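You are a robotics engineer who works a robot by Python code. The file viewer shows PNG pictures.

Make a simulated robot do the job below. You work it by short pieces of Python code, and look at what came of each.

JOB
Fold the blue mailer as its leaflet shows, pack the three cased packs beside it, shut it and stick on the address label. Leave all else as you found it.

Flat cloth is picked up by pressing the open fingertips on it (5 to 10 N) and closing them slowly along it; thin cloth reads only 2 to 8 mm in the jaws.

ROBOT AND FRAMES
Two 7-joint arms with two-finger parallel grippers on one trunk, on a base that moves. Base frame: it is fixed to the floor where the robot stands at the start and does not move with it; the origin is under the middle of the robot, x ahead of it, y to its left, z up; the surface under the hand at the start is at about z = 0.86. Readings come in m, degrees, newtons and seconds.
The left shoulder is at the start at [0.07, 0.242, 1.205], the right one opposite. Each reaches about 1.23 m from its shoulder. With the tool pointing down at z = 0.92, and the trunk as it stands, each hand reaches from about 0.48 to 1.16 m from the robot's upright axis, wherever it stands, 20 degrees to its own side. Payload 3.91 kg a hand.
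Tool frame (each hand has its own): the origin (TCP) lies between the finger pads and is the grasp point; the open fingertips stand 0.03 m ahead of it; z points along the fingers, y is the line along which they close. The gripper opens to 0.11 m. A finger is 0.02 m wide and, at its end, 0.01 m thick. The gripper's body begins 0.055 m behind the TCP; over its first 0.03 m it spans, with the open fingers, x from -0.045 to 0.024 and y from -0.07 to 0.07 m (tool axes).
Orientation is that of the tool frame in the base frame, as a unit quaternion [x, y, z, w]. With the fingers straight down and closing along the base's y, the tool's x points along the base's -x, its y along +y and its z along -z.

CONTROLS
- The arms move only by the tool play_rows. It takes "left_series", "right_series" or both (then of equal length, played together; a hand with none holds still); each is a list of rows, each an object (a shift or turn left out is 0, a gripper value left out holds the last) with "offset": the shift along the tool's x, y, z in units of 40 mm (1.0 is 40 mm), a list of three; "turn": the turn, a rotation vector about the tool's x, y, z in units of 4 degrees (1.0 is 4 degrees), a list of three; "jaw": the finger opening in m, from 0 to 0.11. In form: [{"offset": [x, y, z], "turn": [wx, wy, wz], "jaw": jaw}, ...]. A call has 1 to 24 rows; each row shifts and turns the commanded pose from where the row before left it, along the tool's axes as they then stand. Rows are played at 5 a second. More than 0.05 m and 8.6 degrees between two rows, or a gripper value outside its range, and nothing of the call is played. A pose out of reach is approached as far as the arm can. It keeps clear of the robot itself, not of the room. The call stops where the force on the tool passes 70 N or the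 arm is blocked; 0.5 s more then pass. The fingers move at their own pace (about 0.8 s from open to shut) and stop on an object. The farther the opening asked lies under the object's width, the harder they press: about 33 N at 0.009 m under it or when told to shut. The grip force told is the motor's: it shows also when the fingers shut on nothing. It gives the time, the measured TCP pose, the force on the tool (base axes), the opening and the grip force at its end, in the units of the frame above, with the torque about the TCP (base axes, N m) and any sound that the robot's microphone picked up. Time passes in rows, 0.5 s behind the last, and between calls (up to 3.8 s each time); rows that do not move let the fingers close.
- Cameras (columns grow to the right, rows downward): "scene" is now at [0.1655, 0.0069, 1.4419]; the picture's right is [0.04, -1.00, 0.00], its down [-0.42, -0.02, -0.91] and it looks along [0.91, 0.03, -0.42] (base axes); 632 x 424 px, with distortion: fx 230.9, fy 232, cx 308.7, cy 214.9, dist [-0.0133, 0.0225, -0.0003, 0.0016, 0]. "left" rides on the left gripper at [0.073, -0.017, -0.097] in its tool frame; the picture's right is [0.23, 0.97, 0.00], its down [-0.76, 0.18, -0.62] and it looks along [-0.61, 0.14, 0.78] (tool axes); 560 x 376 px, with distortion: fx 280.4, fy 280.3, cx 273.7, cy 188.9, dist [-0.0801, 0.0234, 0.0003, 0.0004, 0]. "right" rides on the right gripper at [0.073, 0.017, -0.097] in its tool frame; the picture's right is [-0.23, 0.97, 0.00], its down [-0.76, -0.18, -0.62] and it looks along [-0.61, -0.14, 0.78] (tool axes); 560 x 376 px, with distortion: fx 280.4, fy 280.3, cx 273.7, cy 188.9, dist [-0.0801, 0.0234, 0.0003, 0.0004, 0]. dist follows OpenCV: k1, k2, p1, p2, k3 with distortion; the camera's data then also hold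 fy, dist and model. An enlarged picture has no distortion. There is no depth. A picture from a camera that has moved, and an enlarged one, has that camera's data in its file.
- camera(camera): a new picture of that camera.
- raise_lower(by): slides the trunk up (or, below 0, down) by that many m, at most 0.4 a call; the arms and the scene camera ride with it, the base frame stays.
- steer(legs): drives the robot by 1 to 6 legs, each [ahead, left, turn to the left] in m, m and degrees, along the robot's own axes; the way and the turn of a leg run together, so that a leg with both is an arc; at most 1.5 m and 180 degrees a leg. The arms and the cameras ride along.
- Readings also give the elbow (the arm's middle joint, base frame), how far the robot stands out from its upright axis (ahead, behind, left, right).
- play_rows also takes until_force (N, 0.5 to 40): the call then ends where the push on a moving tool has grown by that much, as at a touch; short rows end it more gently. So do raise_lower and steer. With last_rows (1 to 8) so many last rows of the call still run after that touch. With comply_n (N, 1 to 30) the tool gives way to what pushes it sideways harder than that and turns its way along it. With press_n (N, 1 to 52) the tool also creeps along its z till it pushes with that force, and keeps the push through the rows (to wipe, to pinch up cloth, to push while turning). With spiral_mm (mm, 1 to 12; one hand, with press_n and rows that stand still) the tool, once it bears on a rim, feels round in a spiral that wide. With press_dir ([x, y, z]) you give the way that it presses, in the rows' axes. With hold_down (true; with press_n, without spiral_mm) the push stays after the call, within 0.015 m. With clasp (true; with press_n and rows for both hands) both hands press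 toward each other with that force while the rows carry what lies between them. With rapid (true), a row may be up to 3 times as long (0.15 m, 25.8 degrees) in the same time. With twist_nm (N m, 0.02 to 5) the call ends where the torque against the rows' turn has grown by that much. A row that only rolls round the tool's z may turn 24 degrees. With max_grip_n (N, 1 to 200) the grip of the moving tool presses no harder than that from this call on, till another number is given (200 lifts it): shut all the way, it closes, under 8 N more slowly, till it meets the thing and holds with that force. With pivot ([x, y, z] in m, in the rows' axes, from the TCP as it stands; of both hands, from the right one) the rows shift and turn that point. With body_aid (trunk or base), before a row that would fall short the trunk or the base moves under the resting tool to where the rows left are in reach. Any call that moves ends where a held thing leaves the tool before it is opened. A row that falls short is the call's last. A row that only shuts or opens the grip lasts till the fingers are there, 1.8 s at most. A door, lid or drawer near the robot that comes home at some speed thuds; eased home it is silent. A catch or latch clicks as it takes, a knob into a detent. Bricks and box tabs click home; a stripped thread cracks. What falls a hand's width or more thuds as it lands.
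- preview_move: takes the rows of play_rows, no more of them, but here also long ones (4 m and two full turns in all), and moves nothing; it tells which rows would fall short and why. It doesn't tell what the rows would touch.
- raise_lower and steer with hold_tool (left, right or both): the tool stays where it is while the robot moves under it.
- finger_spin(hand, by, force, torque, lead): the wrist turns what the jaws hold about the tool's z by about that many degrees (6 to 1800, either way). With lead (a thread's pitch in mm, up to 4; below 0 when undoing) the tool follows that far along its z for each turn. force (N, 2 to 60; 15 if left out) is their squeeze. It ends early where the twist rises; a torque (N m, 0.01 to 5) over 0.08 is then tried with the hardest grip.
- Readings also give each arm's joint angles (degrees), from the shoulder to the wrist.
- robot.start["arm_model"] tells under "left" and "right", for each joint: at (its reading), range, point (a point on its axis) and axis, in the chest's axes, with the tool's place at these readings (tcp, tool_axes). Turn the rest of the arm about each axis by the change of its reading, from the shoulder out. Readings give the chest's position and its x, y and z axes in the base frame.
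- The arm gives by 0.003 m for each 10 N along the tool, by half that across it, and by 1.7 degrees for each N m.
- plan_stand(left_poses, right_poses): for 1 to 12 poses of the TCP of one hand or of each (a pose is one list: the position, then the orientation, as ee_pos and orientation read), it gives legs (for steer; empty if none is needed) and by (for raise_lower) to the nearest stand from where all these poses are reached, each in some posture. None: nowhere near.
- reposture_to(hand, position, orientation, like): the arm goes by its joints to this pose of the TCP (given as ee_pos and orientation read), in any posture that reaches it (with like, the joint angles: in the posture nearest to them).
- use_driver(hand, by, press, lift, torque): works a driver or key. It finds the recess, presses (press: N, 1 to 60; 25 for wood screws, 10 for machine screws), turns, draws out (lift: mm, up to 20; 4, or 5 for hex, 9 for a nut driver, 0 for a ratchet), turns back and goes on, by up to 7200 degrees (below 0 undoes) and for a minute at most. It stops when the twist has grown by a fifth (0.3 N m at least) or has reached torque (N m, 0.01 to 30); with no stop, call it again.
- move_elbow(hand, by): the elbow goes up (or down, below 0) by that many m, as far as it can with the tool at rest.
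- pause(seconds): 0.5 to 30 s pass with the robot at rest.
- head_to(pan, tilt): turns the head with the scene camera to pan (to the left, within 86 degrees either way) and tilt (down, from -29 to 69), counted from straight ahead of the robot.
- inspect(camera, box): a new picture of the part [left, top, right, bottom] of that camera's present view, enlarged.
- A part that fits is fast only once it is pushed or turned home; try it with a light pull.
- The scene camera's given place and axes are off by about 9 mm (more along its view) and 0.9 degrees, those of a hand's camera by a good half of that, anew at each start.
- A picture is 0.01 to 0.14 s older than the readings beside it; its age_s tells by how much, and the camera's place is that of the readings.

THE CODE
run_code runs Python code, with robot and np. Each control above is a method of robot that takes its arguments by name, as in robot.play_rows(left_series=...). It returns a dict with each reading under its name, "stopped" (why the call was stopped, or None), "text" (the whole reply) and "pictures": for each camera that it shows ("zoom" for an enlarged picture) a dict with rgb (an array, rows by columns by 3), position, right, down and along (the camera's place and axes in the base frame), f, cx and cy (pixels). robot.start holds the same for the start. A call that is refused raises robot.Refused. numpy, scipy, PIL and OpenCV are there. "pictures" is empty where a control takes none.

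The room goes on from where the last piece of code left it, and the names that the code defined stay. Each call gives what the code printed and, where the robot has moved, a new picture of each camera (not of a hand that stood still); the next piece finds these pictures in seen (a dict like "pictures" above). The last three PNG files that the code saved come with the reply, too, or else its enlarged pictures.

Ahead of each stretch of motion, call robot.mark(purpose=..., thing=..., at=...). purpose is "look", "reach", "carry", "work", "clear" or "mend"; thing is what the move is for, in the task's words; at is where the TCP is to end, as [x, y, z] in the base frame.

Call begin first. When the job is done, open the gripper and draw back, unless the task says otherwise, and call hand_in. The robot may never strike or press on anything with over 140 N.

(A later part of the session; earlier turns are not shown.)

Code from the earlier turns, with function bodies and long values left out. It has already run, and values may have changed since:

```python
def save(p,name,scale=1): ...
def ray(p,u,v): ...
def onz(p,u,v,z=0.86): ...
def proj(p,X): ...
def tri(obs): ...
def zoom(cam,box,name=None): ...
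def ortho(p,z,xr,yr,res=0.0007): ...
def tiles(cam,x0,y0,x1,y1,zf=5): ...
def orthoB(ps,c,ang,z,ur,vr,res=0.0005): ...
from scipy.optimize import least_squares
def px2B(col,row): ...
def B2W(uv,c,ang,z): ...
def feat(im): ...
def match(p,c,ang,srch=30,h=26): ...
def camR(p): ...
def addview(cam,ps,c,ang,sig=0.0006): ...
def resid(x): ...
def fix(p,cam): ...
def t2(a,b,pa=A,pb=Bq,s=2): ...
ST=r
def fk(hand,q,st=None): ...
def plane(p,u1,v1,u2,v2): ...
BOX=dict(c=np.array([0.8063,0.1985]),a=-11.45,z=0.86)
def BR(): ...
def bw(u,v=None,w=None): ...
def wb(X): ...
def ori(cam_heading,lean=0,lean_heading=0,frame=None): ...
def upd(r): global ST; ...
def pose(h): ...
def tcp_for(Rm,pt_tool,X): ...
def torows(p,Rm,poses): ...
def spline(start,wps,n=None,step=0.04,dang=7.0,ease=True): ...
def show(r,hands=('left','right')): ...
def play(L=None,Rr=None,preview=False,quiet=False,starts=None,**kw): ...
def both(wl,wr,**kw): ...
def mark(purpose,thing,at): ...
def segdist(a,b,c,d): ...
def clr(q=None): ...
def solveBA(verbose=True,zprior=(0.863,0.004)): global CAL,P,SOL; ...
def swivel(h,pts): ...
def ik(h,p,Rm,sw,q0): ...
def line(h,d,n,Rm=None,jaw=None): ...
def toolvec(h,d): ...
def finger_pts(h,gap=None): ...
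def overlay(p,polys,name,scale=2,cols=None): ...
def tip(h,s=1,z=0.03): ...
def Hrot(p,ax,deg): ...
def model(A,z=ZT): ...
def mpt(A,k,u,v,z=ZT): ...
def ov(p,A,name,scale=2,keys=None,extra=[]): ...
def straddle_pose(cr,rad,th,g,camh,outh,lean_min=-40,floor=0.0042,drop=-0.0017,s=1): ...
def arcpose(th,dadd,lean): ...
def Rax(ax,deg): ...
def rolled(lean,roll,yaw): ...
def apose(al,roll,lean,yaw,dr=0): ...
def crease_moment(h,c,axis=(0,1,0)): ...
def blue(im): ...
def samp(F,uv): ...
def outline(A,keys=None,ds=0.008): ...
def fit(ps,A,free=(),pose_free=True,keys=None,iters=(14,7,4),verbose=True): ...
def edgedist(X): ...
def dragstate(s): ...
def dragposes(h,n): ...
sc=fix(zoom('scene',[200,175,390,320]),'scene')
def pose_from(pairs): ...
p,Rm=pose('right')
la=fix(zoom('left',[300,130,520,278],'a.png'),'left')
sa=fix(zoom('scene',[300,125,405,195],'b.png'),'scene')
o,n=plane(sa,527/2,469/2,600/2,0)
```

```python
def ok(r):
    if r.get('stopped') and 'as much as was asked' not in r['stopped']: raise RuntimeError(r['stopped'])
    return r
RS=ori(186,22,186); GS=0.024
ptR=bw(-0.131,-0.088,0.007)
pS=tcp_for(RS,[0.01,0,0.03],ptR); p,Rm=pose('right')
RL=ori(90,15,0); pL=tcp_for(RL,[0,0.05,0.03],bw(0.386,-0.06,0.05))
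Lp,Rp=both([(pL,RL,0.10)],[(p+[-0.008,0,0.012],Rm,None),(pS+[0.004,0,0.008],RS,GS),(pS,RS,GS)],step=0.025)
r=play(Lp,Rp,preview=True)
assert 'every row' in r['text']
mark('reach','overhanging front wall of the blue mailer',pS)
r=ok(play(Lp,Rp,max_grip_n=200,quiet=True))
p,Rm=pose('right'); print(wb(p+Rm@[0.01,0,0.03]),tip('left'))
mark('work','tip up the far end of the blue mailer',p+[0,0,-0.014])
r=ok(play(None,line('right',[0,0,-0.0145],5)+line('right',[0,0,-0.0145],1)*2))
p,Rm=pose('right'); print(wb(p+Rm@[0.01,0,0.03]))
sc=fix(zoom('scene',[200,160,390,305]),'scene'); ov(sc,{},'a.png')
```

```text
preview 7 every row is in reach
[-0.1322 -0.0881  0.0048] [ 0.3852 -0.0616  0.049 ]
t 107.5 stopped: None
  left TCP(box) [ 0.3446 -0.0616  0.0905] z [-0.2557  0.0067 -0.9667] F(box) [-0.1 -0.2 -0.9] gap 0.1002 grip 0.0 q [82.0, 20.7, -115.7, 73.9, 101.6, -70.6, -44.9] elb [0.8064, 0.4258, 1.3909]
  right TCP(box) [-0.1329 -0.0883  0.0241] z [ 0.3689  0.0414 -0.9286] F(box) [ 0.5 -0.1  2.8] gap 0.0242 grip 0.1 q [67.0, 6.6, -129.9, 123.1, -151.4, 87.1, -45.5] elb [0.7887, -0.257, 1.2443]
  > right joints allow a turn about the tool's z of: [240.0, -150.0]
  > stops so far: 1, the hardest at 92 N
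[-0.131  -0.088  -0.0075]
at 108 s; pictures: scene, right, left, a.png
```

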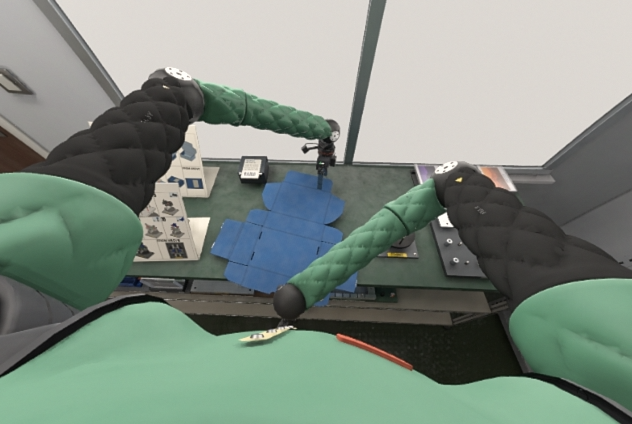

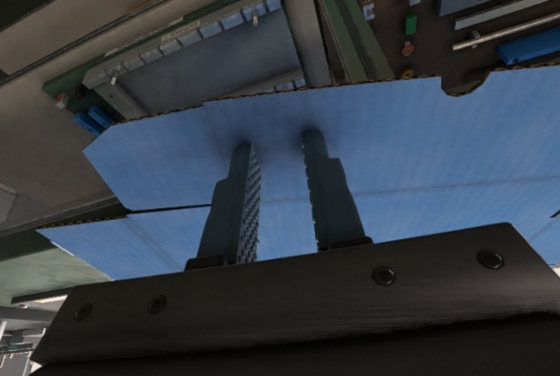

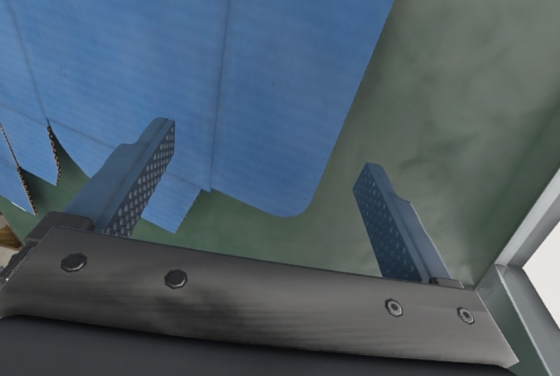

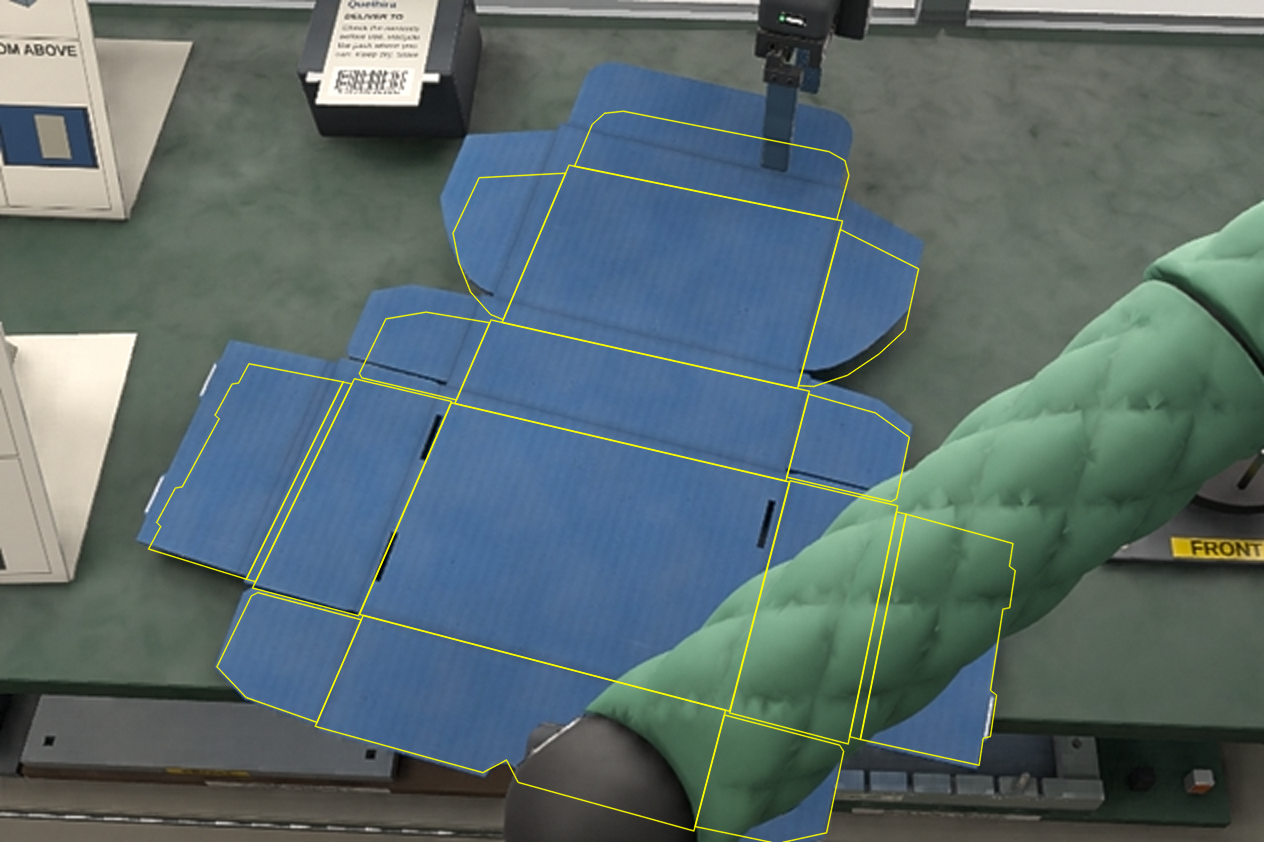

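```python
def onplane(p,uv,axis,val):
    o,d=ray(p,*uv); o=wb(o); d=d@BR(); return o+d*(val-o[axis])/d[axis]
Pl=fix(seen['left'],'left')
X,res=tri([(sc,841/2,186/2),(Pl,211,191)]); print(wb(X),res)
o,n=plane(sc,625/2,63/2,835/2,110/2)
for uv in [(390,5),(350,105),(322,180)]:
    o2,d=ray(Pl,*uv); print(wb(o2+d*((o-o2)@n)/(d@n)))
```

```text
[ 0.3042 -0.1082  0.0481] [0.0025 0.0025]
[0.369  0.0174 0.0585]
[ 0.3695 -0.0246  0.0562]
[ 0.3714 -0.0711  0.052 ]
at 108 s; pictures: none, as the robot has not moved
```

```python
def f1(u,v,w,lean,g=0.05,camh=90,outh=0,s=1,jaw=None):
    Rm=ori(camh,lean,outh); return (tcp_for(Rm,[0,s*g,0.03],bw(u,v,w)),Rm,jaw)
wps=[f1(0.374,-0.06,0.030,27),f1(0.349,-0.06,0.019,39),f1(0.3425,-0.06,0.021,40)]
Lp=spline(pose('left'),wps,step=0.012,dang=5)
r=play(Lp,None,preview=True); assert 'every row' in r['text']
mark('reach','under the far flap of the blue mailer',Lp[-1][0])
r=ok(play(Lp,None)); print(tip('left')); print('wrist edge dist',edgedist(fk('left',ST['left_joint angles'])[0][5]))
```

```text
preview 7 every row is in reach
t 109.4 stopped: None
  left TCP(box) [ 0.3236 -0.0588  0.0746] z [-0.6394 -0.0015 -0.7689] F(box) [-0.2 -0.3 -1.2] gap 0.1002 grip 0.0 q [76.3, 15.1, -113.6, 58.5, 116.9, -91.7, -55.4] elb [0.8138, 0.3713, 1.3406]
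  right TCP(box) [-0.1325 -0.0884  0.0237] z [ 0.3689  0.0414 -0.9286] F(box) [-0.  -0.6  3.9] gap 0.0242 grip 0.1 q [66.9, 6.6, -129.9, 122.9, -151.4, 86.9, -45.6] elb [0.7861, -0.253, 1.243]
  > left joints allow a turn about the tool's z of: [110.0, -240.0]
  > stops so far: 1, the hardest at 92 N
[ 0.3429 -0.0587  0.0195]
wrist edge dist 0.5167668646220933
at 109 s; pictures: scene, left
```

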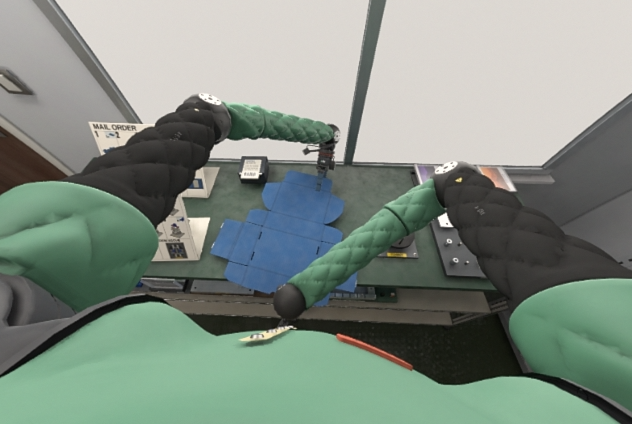

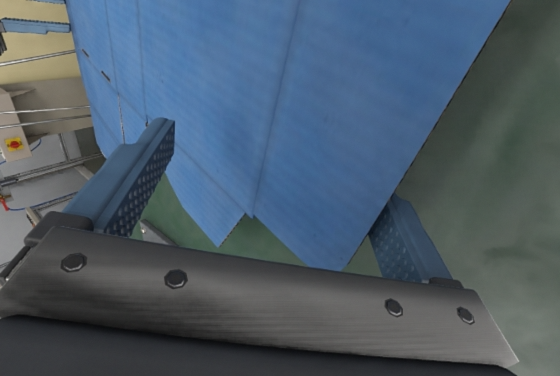

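```python
RH=ori(180,35,180); p,Rm=pose('right')
pH=tcp_for(RH,[0.01,0,0.03],bw(-0.015,-0.025,0.022))
Rp=line('right',[0,0,0.012],2)
Rp+=spline(Rp[-1][:2],[(p+[0.02,0.01,0.04],ori(184,26,184),0.11),(pH+[-0.004,0,0.008],RH,0.11),(pH,RH,0.11)],step=0.03)
r=play(None,Rp,preview=True); assert 'every row' in r['text']
mark('reach','floor of the blue mailer (to hold it down)',pH-[0,0,0.018])
r=ok(play(None,Rp,quiet=True))
r=ok(play(None,line('right',[0,0,-0.024],5),until_force=9,quiet=True)); p,Rm=pose('right'); print(wb(p+Rm@[0.01,0,0.03]),r['stopped'])
mark('work','hold down the blue mailer',p)
r=ok(upd(robot.play_rows(right_series=[{'offset':[0,0,0]}]*3,press_n=22,press_dir=toolvec('right',[0,0,-1]),hold_down=True))); show(r)
p,Rm=pose('right'); print(wb(p+Rm@[0.01,0,0.03]))
sc=fix(zoom('scene',[200,160,390,305]),'scene'); ANG=fit([sc],dict(B=6,lid=4,tuck=1),free=('B','lid','tuck')); ov(sc,ANG,'a.png')
```

```text
preview 9 every row is in reach
[-0.0166 -0.0258  0.0029] stopped in row 5 (right hand): the force on the tool changed by as much as was asked; the commanded pose now lies on the row's line, as far along as the tool got
t 114.5 stopped: None
  left TCP(box) [ 0.3234 -0.0602  0.0766] z [-0.6394 -0.0015 -0.7689] F(box) [ 0.3 -0.6 -0.9] gap 0.1004 grip 0.3 q [76.4, 15.2, -113.5, 58.8, 116.9, -91.7, -55.3] elb [0.8124, 0.3765, 1.3397]
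  right TCP(box) [-0.0259 -0.0257  0.0329] z [ 0.5764 -0.002  -0.8172] F(box) [ 2.  -2.1 22.8] gap 0.1098 grip 0.0 q [69.8, 2.3, -126.8, 112.8, -152.6, 91.5, -44.5] elb [0.8003, -0.2151, 1.2711]
  > right joints allow a turn about the tool's z of: [230.0, -150.0]
  > stops so far: 1, the hardest at 92 N
[-0.0167 -0.0257  0.0026]
fit n [195] med mm 0.31 {'c': array([0.7102, 0.1871]), 'a': np.float64(-4.821024072094556), 'z': 0.86} {'B': 4.2, 'lid': 7.1, 'tuck': -1.7}
at 115 s; pictures: scene, right, a.png
```

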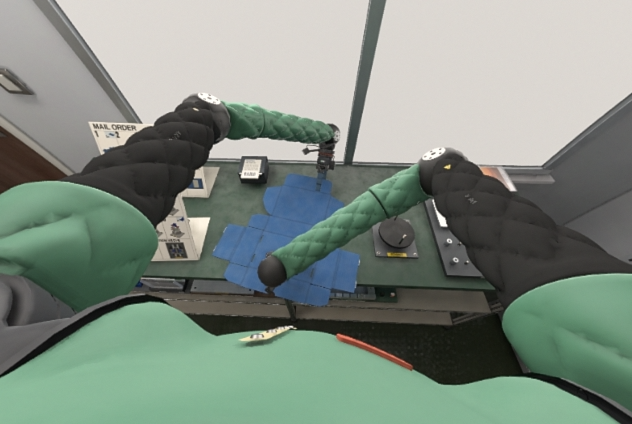

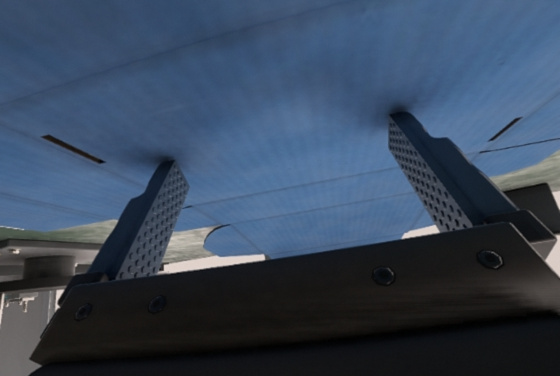

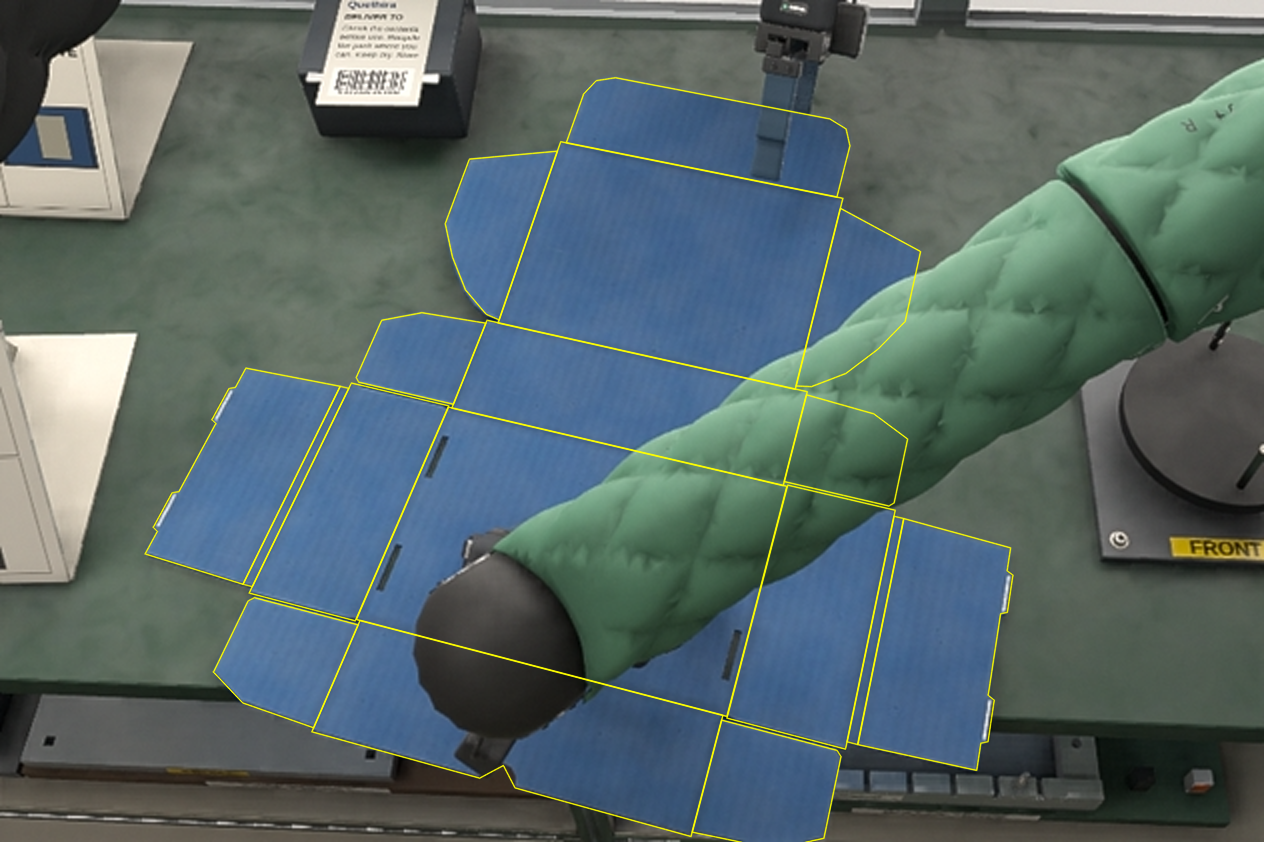

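```python
t0=tip('left'); crB=np.array([0.0797,0,0.002]); d0=t0-crB; r0=np.hypot(d0[0],d0[2]); th0=np.degrees(np.arctan2(d0[2],d0[0])); print(r0,th0)
ths=np.r_[th0+2,np.linspace(th0+6,92,14),96,98]
ps=[]
for th in ths:
    rr=r0+(0.249-r0)*min(1,(th-th0)/42); a=np.radians(th)
    ps.append(f1(crB[0]+rr*np.cos(a),t0[1]+0.03*max(0,(th-55)/43)*0,crB[2]+rr*np.sin(a),40))
r=play(ps,None,preview=True); assert 'every row' in r['text']
mark('work','fold up the back wall with the lid',ps[-1][0])
r=ok(play(ps+[ps[-1]]*2,None)); print(tip('left'),crease_moment('left',crB))
sc=fix(zoom('scene',[190,130,400,310]),'scene'); save(sc,'a.png',2)
```

```text
0.2675421621371262 4.166077133597653
preview 17 every row is in reach
t 118.4 stopped: None
  left TCP(box) [ 0.0274 -0.0595  0.3036] z [-0.6448 -0.0023 -0.7644] F(box) [ 0.7 -0.3 -0.7] gap 0.1004 grip 0.4 q [91.7, 38.8, -111.7, 119.7, 119.4, -83.5, -21.4] elb [0.7404, 0.5781, 1.48]
  right TCP(box) [-0.0221 -0.0262  0.0329] z [ 0.578  -0.0022 -0.8161] F(box) [ 1.1 -2.2 24.3] gap 0.1098 grip 0.0 q [69.7, 2.4, -127.0, 112.6, -152.8, 91.2, -44.5] elb [0.7971, -0.2153, 1.2705]
  > left joints allow a turn about the tool's z of: [160.0, -210.0]
  > stops so far: 1, the hardest at 92 N
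[ 0.0465 -0.0596  0.2483] 0.12162638239008482
at 118 s; pictures: scene, left, a.png
```

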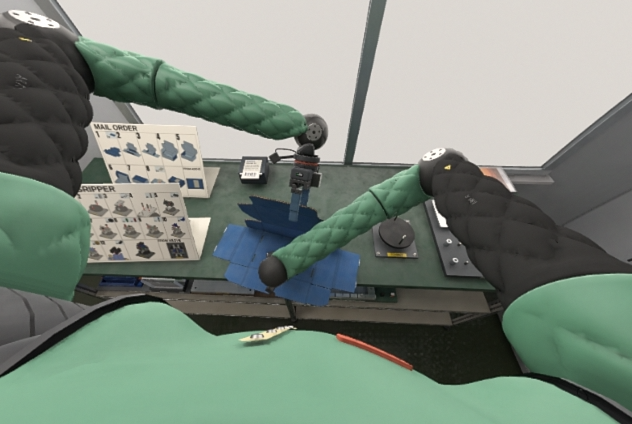

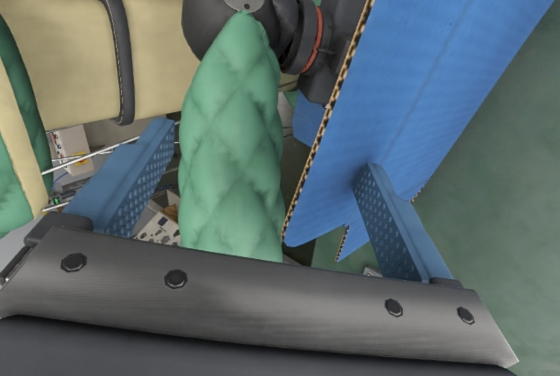

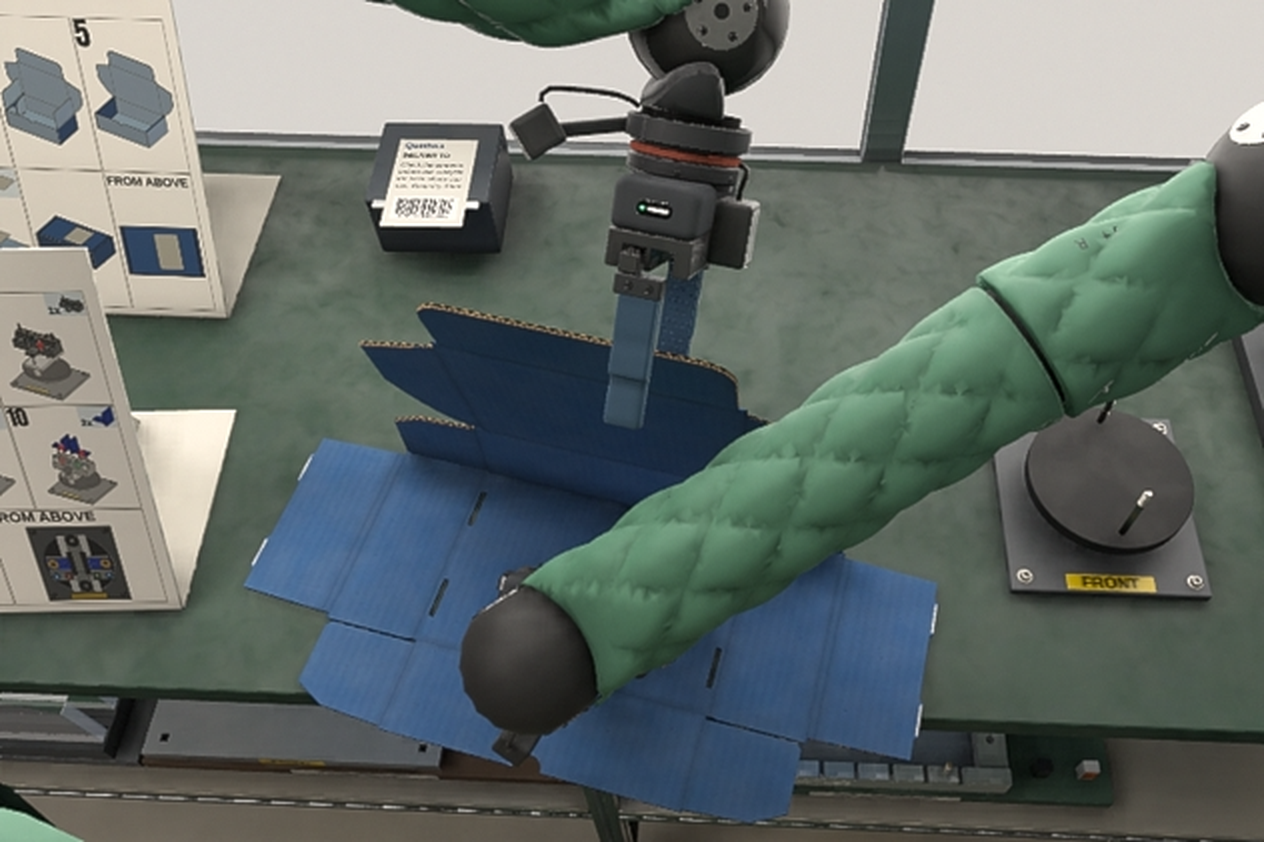

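```python
def mfit(obs,A,free,pose_free=False,verbose=True):
    """obs: (pic, panel, u, v, col, row[, z]) with col,row in the picture's own pixels"""
    A=dict(A)
    def f(x):
        B_=dict(A); B_.update(dict(zip(free,x[3:]))); T=model(B_)[1]; out=[]
        for o in obs:
            p,k,u,v,c,r_=o[:6]; X=(T[k]@np.array([u,v,o[6] if len(o)>6 else 0.002,1]))[:3]@Rax([0,0,1],x[2]).T+np.array([x[0]/1000,x[1]/1000,BOX['z']])
            out+=list((proj(p,X)[0]-[c,r_])/p['f']*np.linalg.norm(X-p['position'])*1000)
        return np.r_[out,(x-x0)*np.r_[np.ones(3)*(0.02 if pose_free else 100),np.ones(len(free))*0.01]]
    x0=np.r_[BOX['c']*1000,BOX['a'],[A.get(k,0) for k in free]]; s=least_squares(f,x0,loss='soft_l1',f_scale=2)
    A.update({k:round(float(s.x[3+i]),1) for i,k in enumerate(free)})
    if pose_free: BOX['c']=s.x[:2]/1000; BOX['a']=s.x[2]
    if verbose: print({k:A[k] for k in free},BOX['c'],round(BOX['a'],2),'res mm',s.fun[:2*len(obs)].round(1))
    return A
ANG=fit([sc],dict(B=85,lid=12),keys=('F','SL','SR','IL','IR','eFL','eFR'))
ANG=mfit([(sc,'eBL',0.134,0.192,397/2,421/2),(sc,'eBL',0.150,0.118,473/2,424/2),(sc,'dL',0.2765,0.1733,360/2,343/2),(sc,'lid',0.3065,0.1095,435/2,345/2),(sc,'tuck',0.372,0.085,440/2,306/2)],ANG,('B','lid','tuck'))
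ov(sc,ANG,'a.png'); ov(fix(seen['left'],'left'),ANG,'b.png')
r=upd(robot.pause(seconds=2)); print(crease_moment('left',crB),r['left_contact_force'],r['left_moment'],r['left_grasp_force'])
```

```text
fit n [121] med mm 0.41 {'c': array([0.7104, 0.1873]), 'a': np.float64(-4.781983724009108), 'z': 0.86} {}
{'B': 89.3, 'lid': 12.6, 'tuck': -0.2} [0.7104 0.1873] -4.78 res mm [-2.  -3.9  1.3  0.8 -0.9  0.2 -3.3 -1.3 -1.6 -0.5]
0.2606443649486004 [1.1, 0.4, 0.2] [-0.01, -0.07, 0.02] 0.3
at 120 s; pictures: scene, a.png, b.png
```

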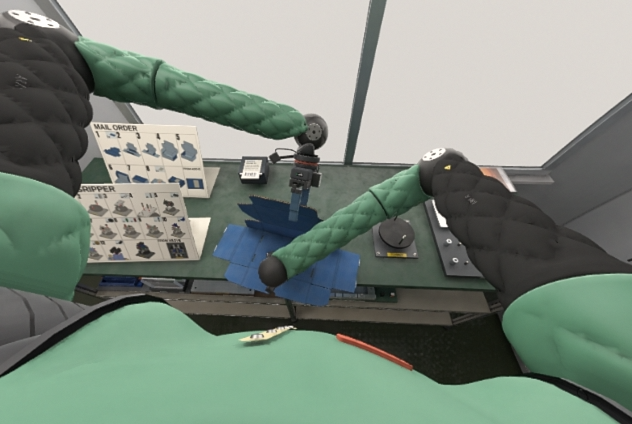

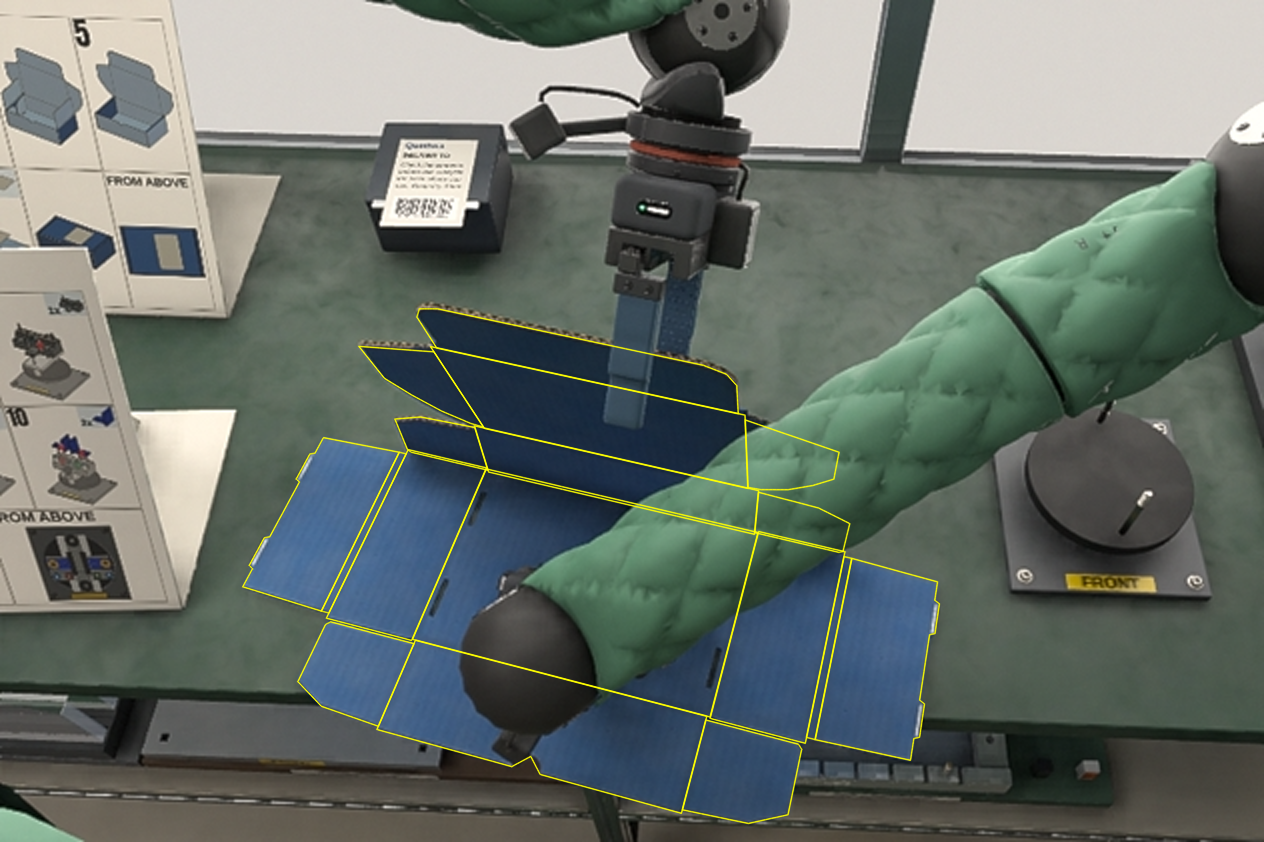

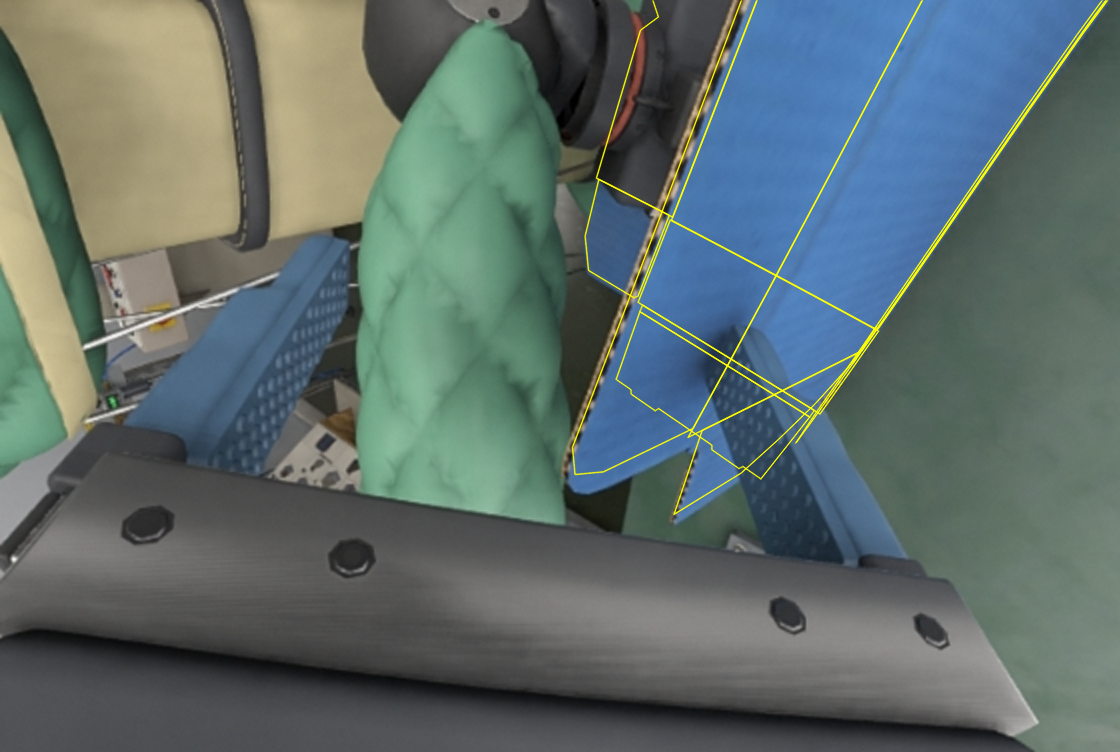

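```python
p,Rm=pose('left'); t0=tip('left')
wps=[f1(0.13,t0[1]+0.01,0.250,40),f1(0.215,t0[1]+0.03,0.245,42)]
Lp=spline(pose('left'),wps,step=0.03)
mark('work','ease the back wall to see its springback',Lp[-1][0])
r=ok(play(Lp,None,quiet=True)); print(tip('left'))
sc=fix(zoom('scene',[190,130,400,310]),'scene')
ANG=fit([sc,fix(robot.camera(camera='left')['pictures']['left'],'left')],dict(B=72,lid=2,tuck=0),free=('B','lid','tuck'),pose_free=False,keys=('B','eBL','dL','dR','tuck'),iters=(25,14,7,4)); ov(sc,ANG,'a.png')
```

```text
[ 0.2132 -0.0303  0.2438]
fit n [56, 10] med mm 0.54 {'c': array([0.7104, 0.1873]), 'a': np.float64(-4.781983724009108), 'z': 0.86} {'B': 60.3, 'lid': 0.8, 'tuck': 85.3}
at 122 s; pictures: scene, left, a.png
```

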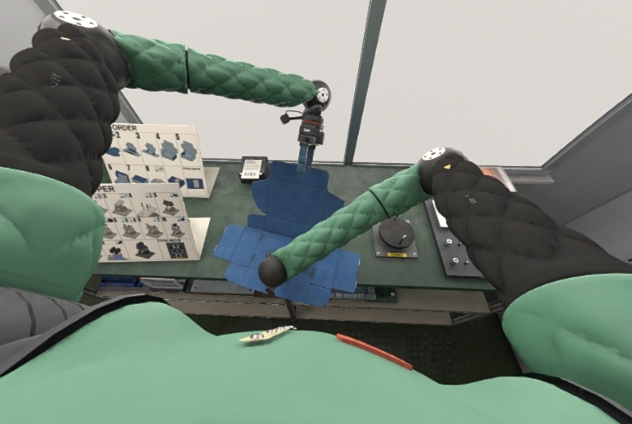

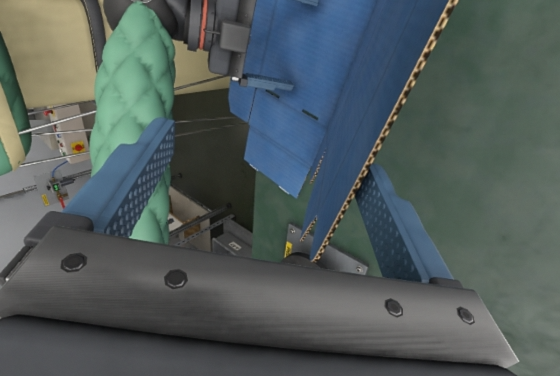

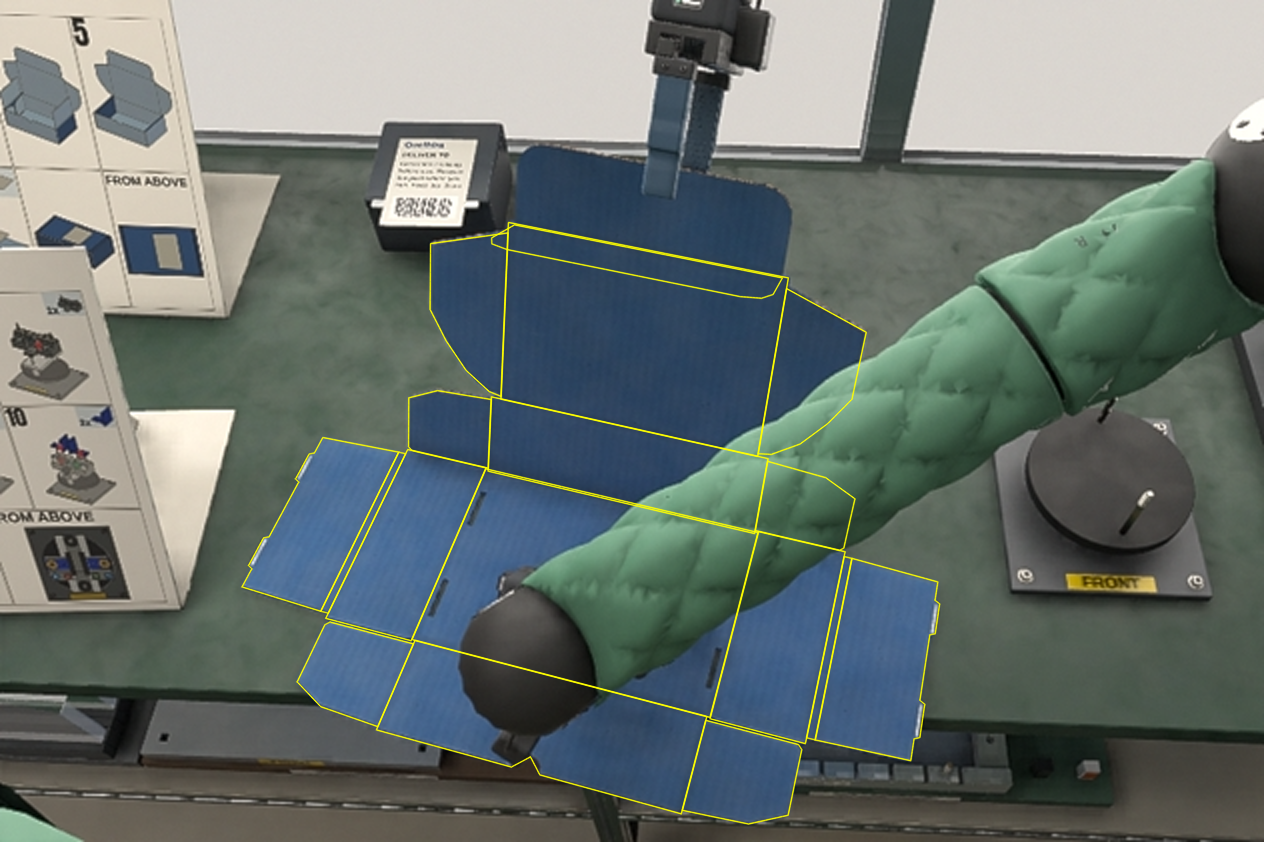

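```python
ANG=dict(B=60.3,lid=0.8)
mark('work','hold the blue mailer while the base backs off',pose('right')[0])
r=ok(upd(robot.steer(legs=[[-0.17,0.10,0]],hold_tool='both'))); show(r); print(r['robot x, y, heading'],clr())
def chainclear(h,A,keys=('B','lid','tuck','dL','dR'),q=None):
    pts,t,Rt=fk(h,ST[h+'_joint angles'] if q is None else q); m,_=model(A); out=[]
    X=np.concatenate([bw(np.linspace(m[k][i],m[k][i+1],10)) for k in keys for i in range(len(m[k])-1)])
    for a,b in ((pts[3],pts[5]),(pts[5],pts[5]+0.45*(t-pts[5]))):
        out.append(round(float(np.linalg.norm(X[:,None]-np.linspace(a,b,30)[None],axis=2).min()),3))
    return out
for B_ in (115,125,135): print(B_,chainclear('right',dict(B=B_)))
print(wb(fk('right',ST['right_joint angles'])[0][[3,5]]))
```

```text
t 126.8 stopped: None
  left TCP(box) [ 0.1975 -0.0306  0.3008] z [-0.6689  0.0001 -0.7434] F(box) [ 0.8 -0.7  0.3] gap 0.1003 grip 0.2 q [88.7, 13.1, -108.6, 60.8, 125.4, -104.6, -48.6] elb [0.6601, 0.4522, 1.4561]
  right TCP(box) [-0.0223 -0.0263  0.0329] z [ 0.5749 -0.0047 -0.8182] F(box) [-2.6  0.8 20.4] gap 0.1098 grip 0.0 q [78.0, 14.3, -128.1, 107.4, -152.0, 73.9, -53.9] elb [0.6445, -0.2267, 1.3453]
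  > stops so far: 1, the hardest at 92 N
[0.0604, 0.1193, 0.4] [np.float64(0.362), np.float64(0.34), np.float64(0.414)]
115 [0.072, 0.107]
125 [0.031, 0.067]
135 [0.009, 0.018]
[[-0.0257 -0.4187  0.4831]
 [-0.1382 -0.0265  0.1931]]
at 127 s; pictures: scene
```

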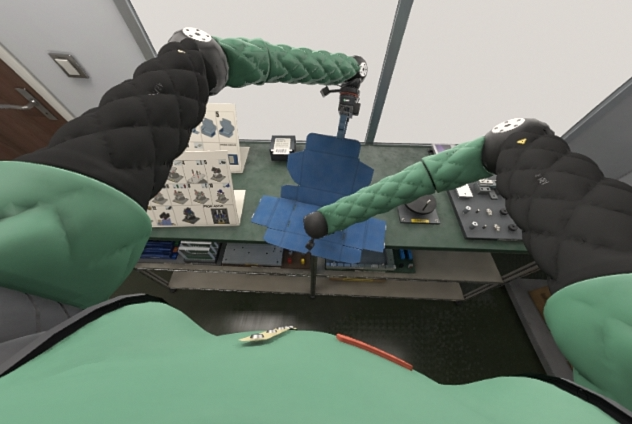

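```python
def closedtip(u,v,w,lean,camh=90,leanh=0,pt=(0,0,0.03),jaw=0.0):
    Rm=ori(camh,lean,leanh); return (tcp_for(Rm,pt,bw(u,v,w)),Rm,jaw)
def pol(cr,r_,th,sgn=1): a=np.radians(th); return cr[0]+sgn*r_*np.cos(a),cr[2]+r_*np.sin(a)
# leave the lid, close the jaws beyond its end
w1=f1(0.262,-0.02,0.215,42); w1b=f1(0.285,-0.01,0.228,44)
u_,w_=pol(crB,0.325,44); w2=closedtip(u_,0,w_,46)
Lp=spline(pose('left'),[w1,(w1b[0],w1b[1],None)],step=0.035)
p,Rm=pose('right'); piv=p+Rm@[0.01,0,0.03]
Rp=[(piv+Q@(p-piv),Q@Rm,None) for Q in [BR()@Rax([0,-1,0],a)@BR().T for a in np.linspace(0,10,len(Lp)+1)[1:]]]
r=play(Lp,Rp,preview=True); assert 'every row' in r['text']
mark('reach','behind the back wall of the blue mailer',w2[0])
r=ok(play(Lp,Rp)); print(tip('left'),tip('left',-1))
sc=fix(zoom('scene',[240,115,400,275]),'scene')
ANG=fit([sc],dict(B=57,lid=0),free=('B','lid'),keys=('B','eBL','dL','dR','tuck','SL','IL','IR','F','eFL','eFR'),iters=(14,7,4)); ov(sc,ANG,'a.png')
for B_ in (115,125,135): print(B_,chainclear('right',dict(B=B_)))
```

```text
preview 4 every row is in reach
t 128.6 stopped: None
  left TCP(box) [ 0.2694 -0.0101  0.2836] z [-0.6946  0.0024 -0.7194] F(box) [-0.3 -0.  -0.6] gap 0.1003 grip 0.0 q [84.7, 4.4, -108.0, 37.4, 121.5, -113.5, -60.9] elb [0.6661, 0.3698, 1.4153]
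  right TCP(box) [-0.0266 -0.0259  0.0311] z [ 0.7111 -0.0044 -0.7031] F(box) [-2.1  1.4 20.9] gap 0.1097 grip 0.0 q [76.4, 12.5, -130.4, 107.7, -161.7, 81.8, -48.7] elb [0.6447, -0.2091, 1.3309]
  > left joints allow a turn about the tool's z of: [100.0, -240.0]
  > right joints allow a turn about the tool's z of: [220.0, -140.0]
  > stops so far: 1, the hardest at 92 N
[ 0.2847 -0.0098  0.2272] [ 0.2125 -0.0103  0.2968]
fit n [189] med mm 0.41 {'c': array([0.71  , 0.1875]), 'a': np.float64(-4.79240499275997), 'z': 0.86} {'B': 38.9, 'lid': -4.8}
115 [0.093, 0.133]
125 [0.052, 0.095]
135 [0.021, 0.055]
at 129 s; pictures: scene, right, left, a.png
```

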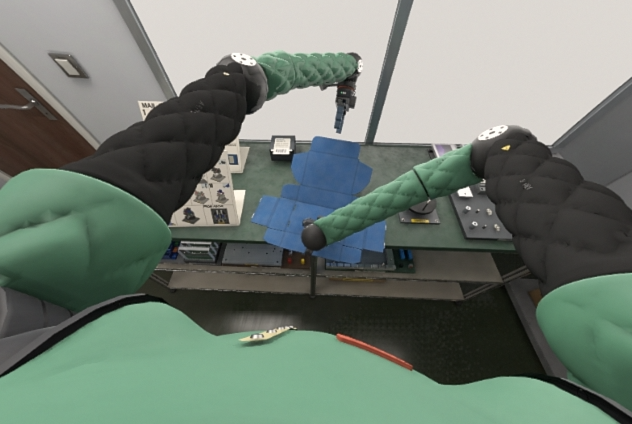

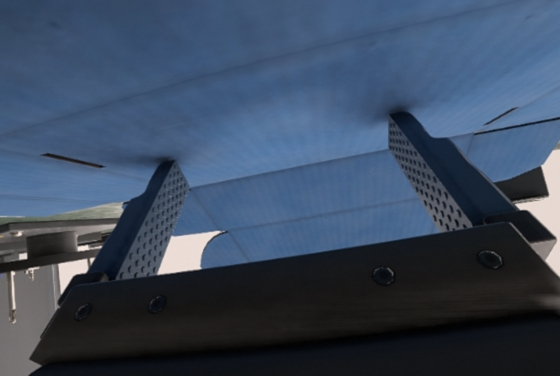

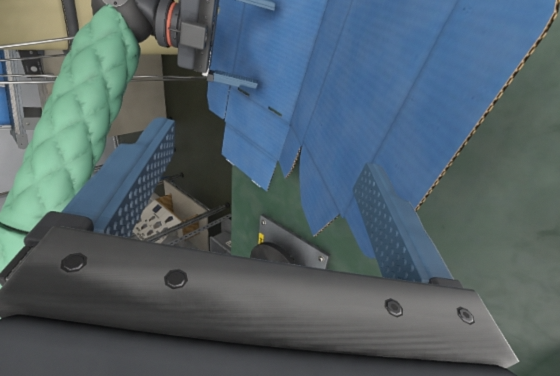

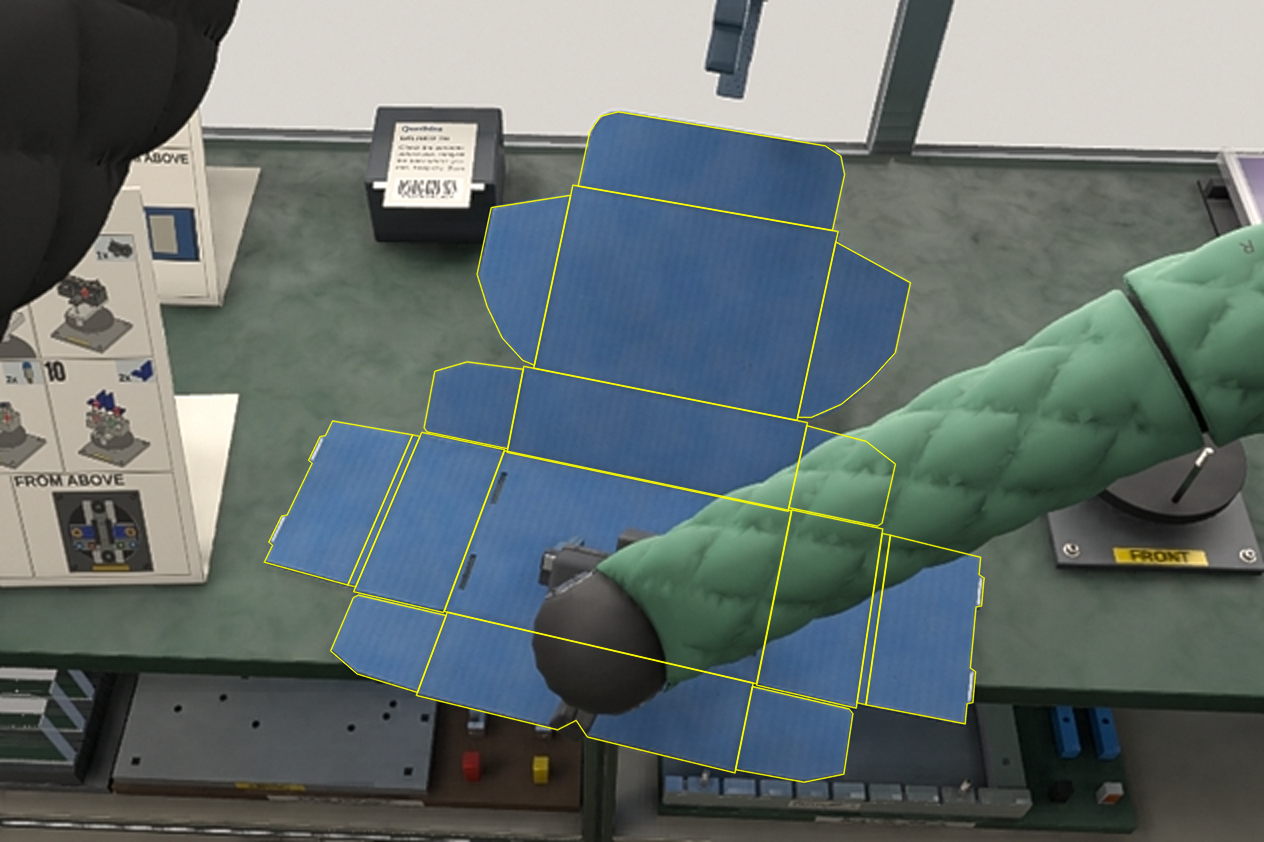

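```python
Pl=fix(seen['left'],'left'); Pr=fix(seen['right'],'right')
ANG=fit([sc,Pl,Pr],ANG,free=('B','lid','tuck'),pose_free=False,keys=('B','eBL','eBR','dL','dR','tuck'),iters=(7,4)); ov(Pl,ANG,'a.png'); ov(Pr,ANG,'b.png')
RH=ori(180,68,180); pH=tcp_for(RH,[0.01,0,0.03],bw(-0.058,-0.005,0.012)); p,Rm=pose('right')
Rp=spline(pose('right'),[(p+BR()@[-0.006,0,0.012],Rm,None),(pH+BR()@[0,0,0.012],ori(180,60,180),None),(pH,RH,None)],step=0.03)
play(None,Rp,preview=True)
for sw in (-20,0,20):
    q,e,e2=ik('right',pH,RH,sw,np.array(ST['right_joint angles'])); print(sw,q.round(0),round(e,3),[chainclear('right',dict(B=b),q=q) for b in (140,155)])
print(swivel('right',fk('right',ST['right_joint angles'])[0]))
print(wb(pH+RH@[0.073,0.017,-0.097]))
```

```text
fit n [104, 53, 22] med mm 0.36 {'c': array([0.71  , 0.1875]), 'a': np.float64(-4.79240499275997), 'z': 0.86} {'B': 35.6, 'lid': 1.0, 'tuck': -5.9}
preview 5 right hand would fall short: row 5 (row 5: joint 3, 5 at its end (1 is at the shoulder); short by 0.005 m and 2.0 degrees; another posture of the arm reaches the last pose; with body_aid the robot looks for a place from which the rows are in reach)
-20 [  78.   -5. -146.  106. -164.  102.  -29.] 0.066 [[0.055, 0.112], [0.054, 0.045]]
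0 [  79.   -5. -147.  106. -164.  102.  -28.] 0.043 [[0.056, 0.112], [0.054, 0.046]]
20 [  79.   -6. -147.  106. -164.  102.  -27.] 0.03 [[0.056, 0.112], [0.053, 0.045]]
18.707641209123118
[-0.1994  0.012   0.0012]
at 129 s; pictures: scene, a.png, b.png
```

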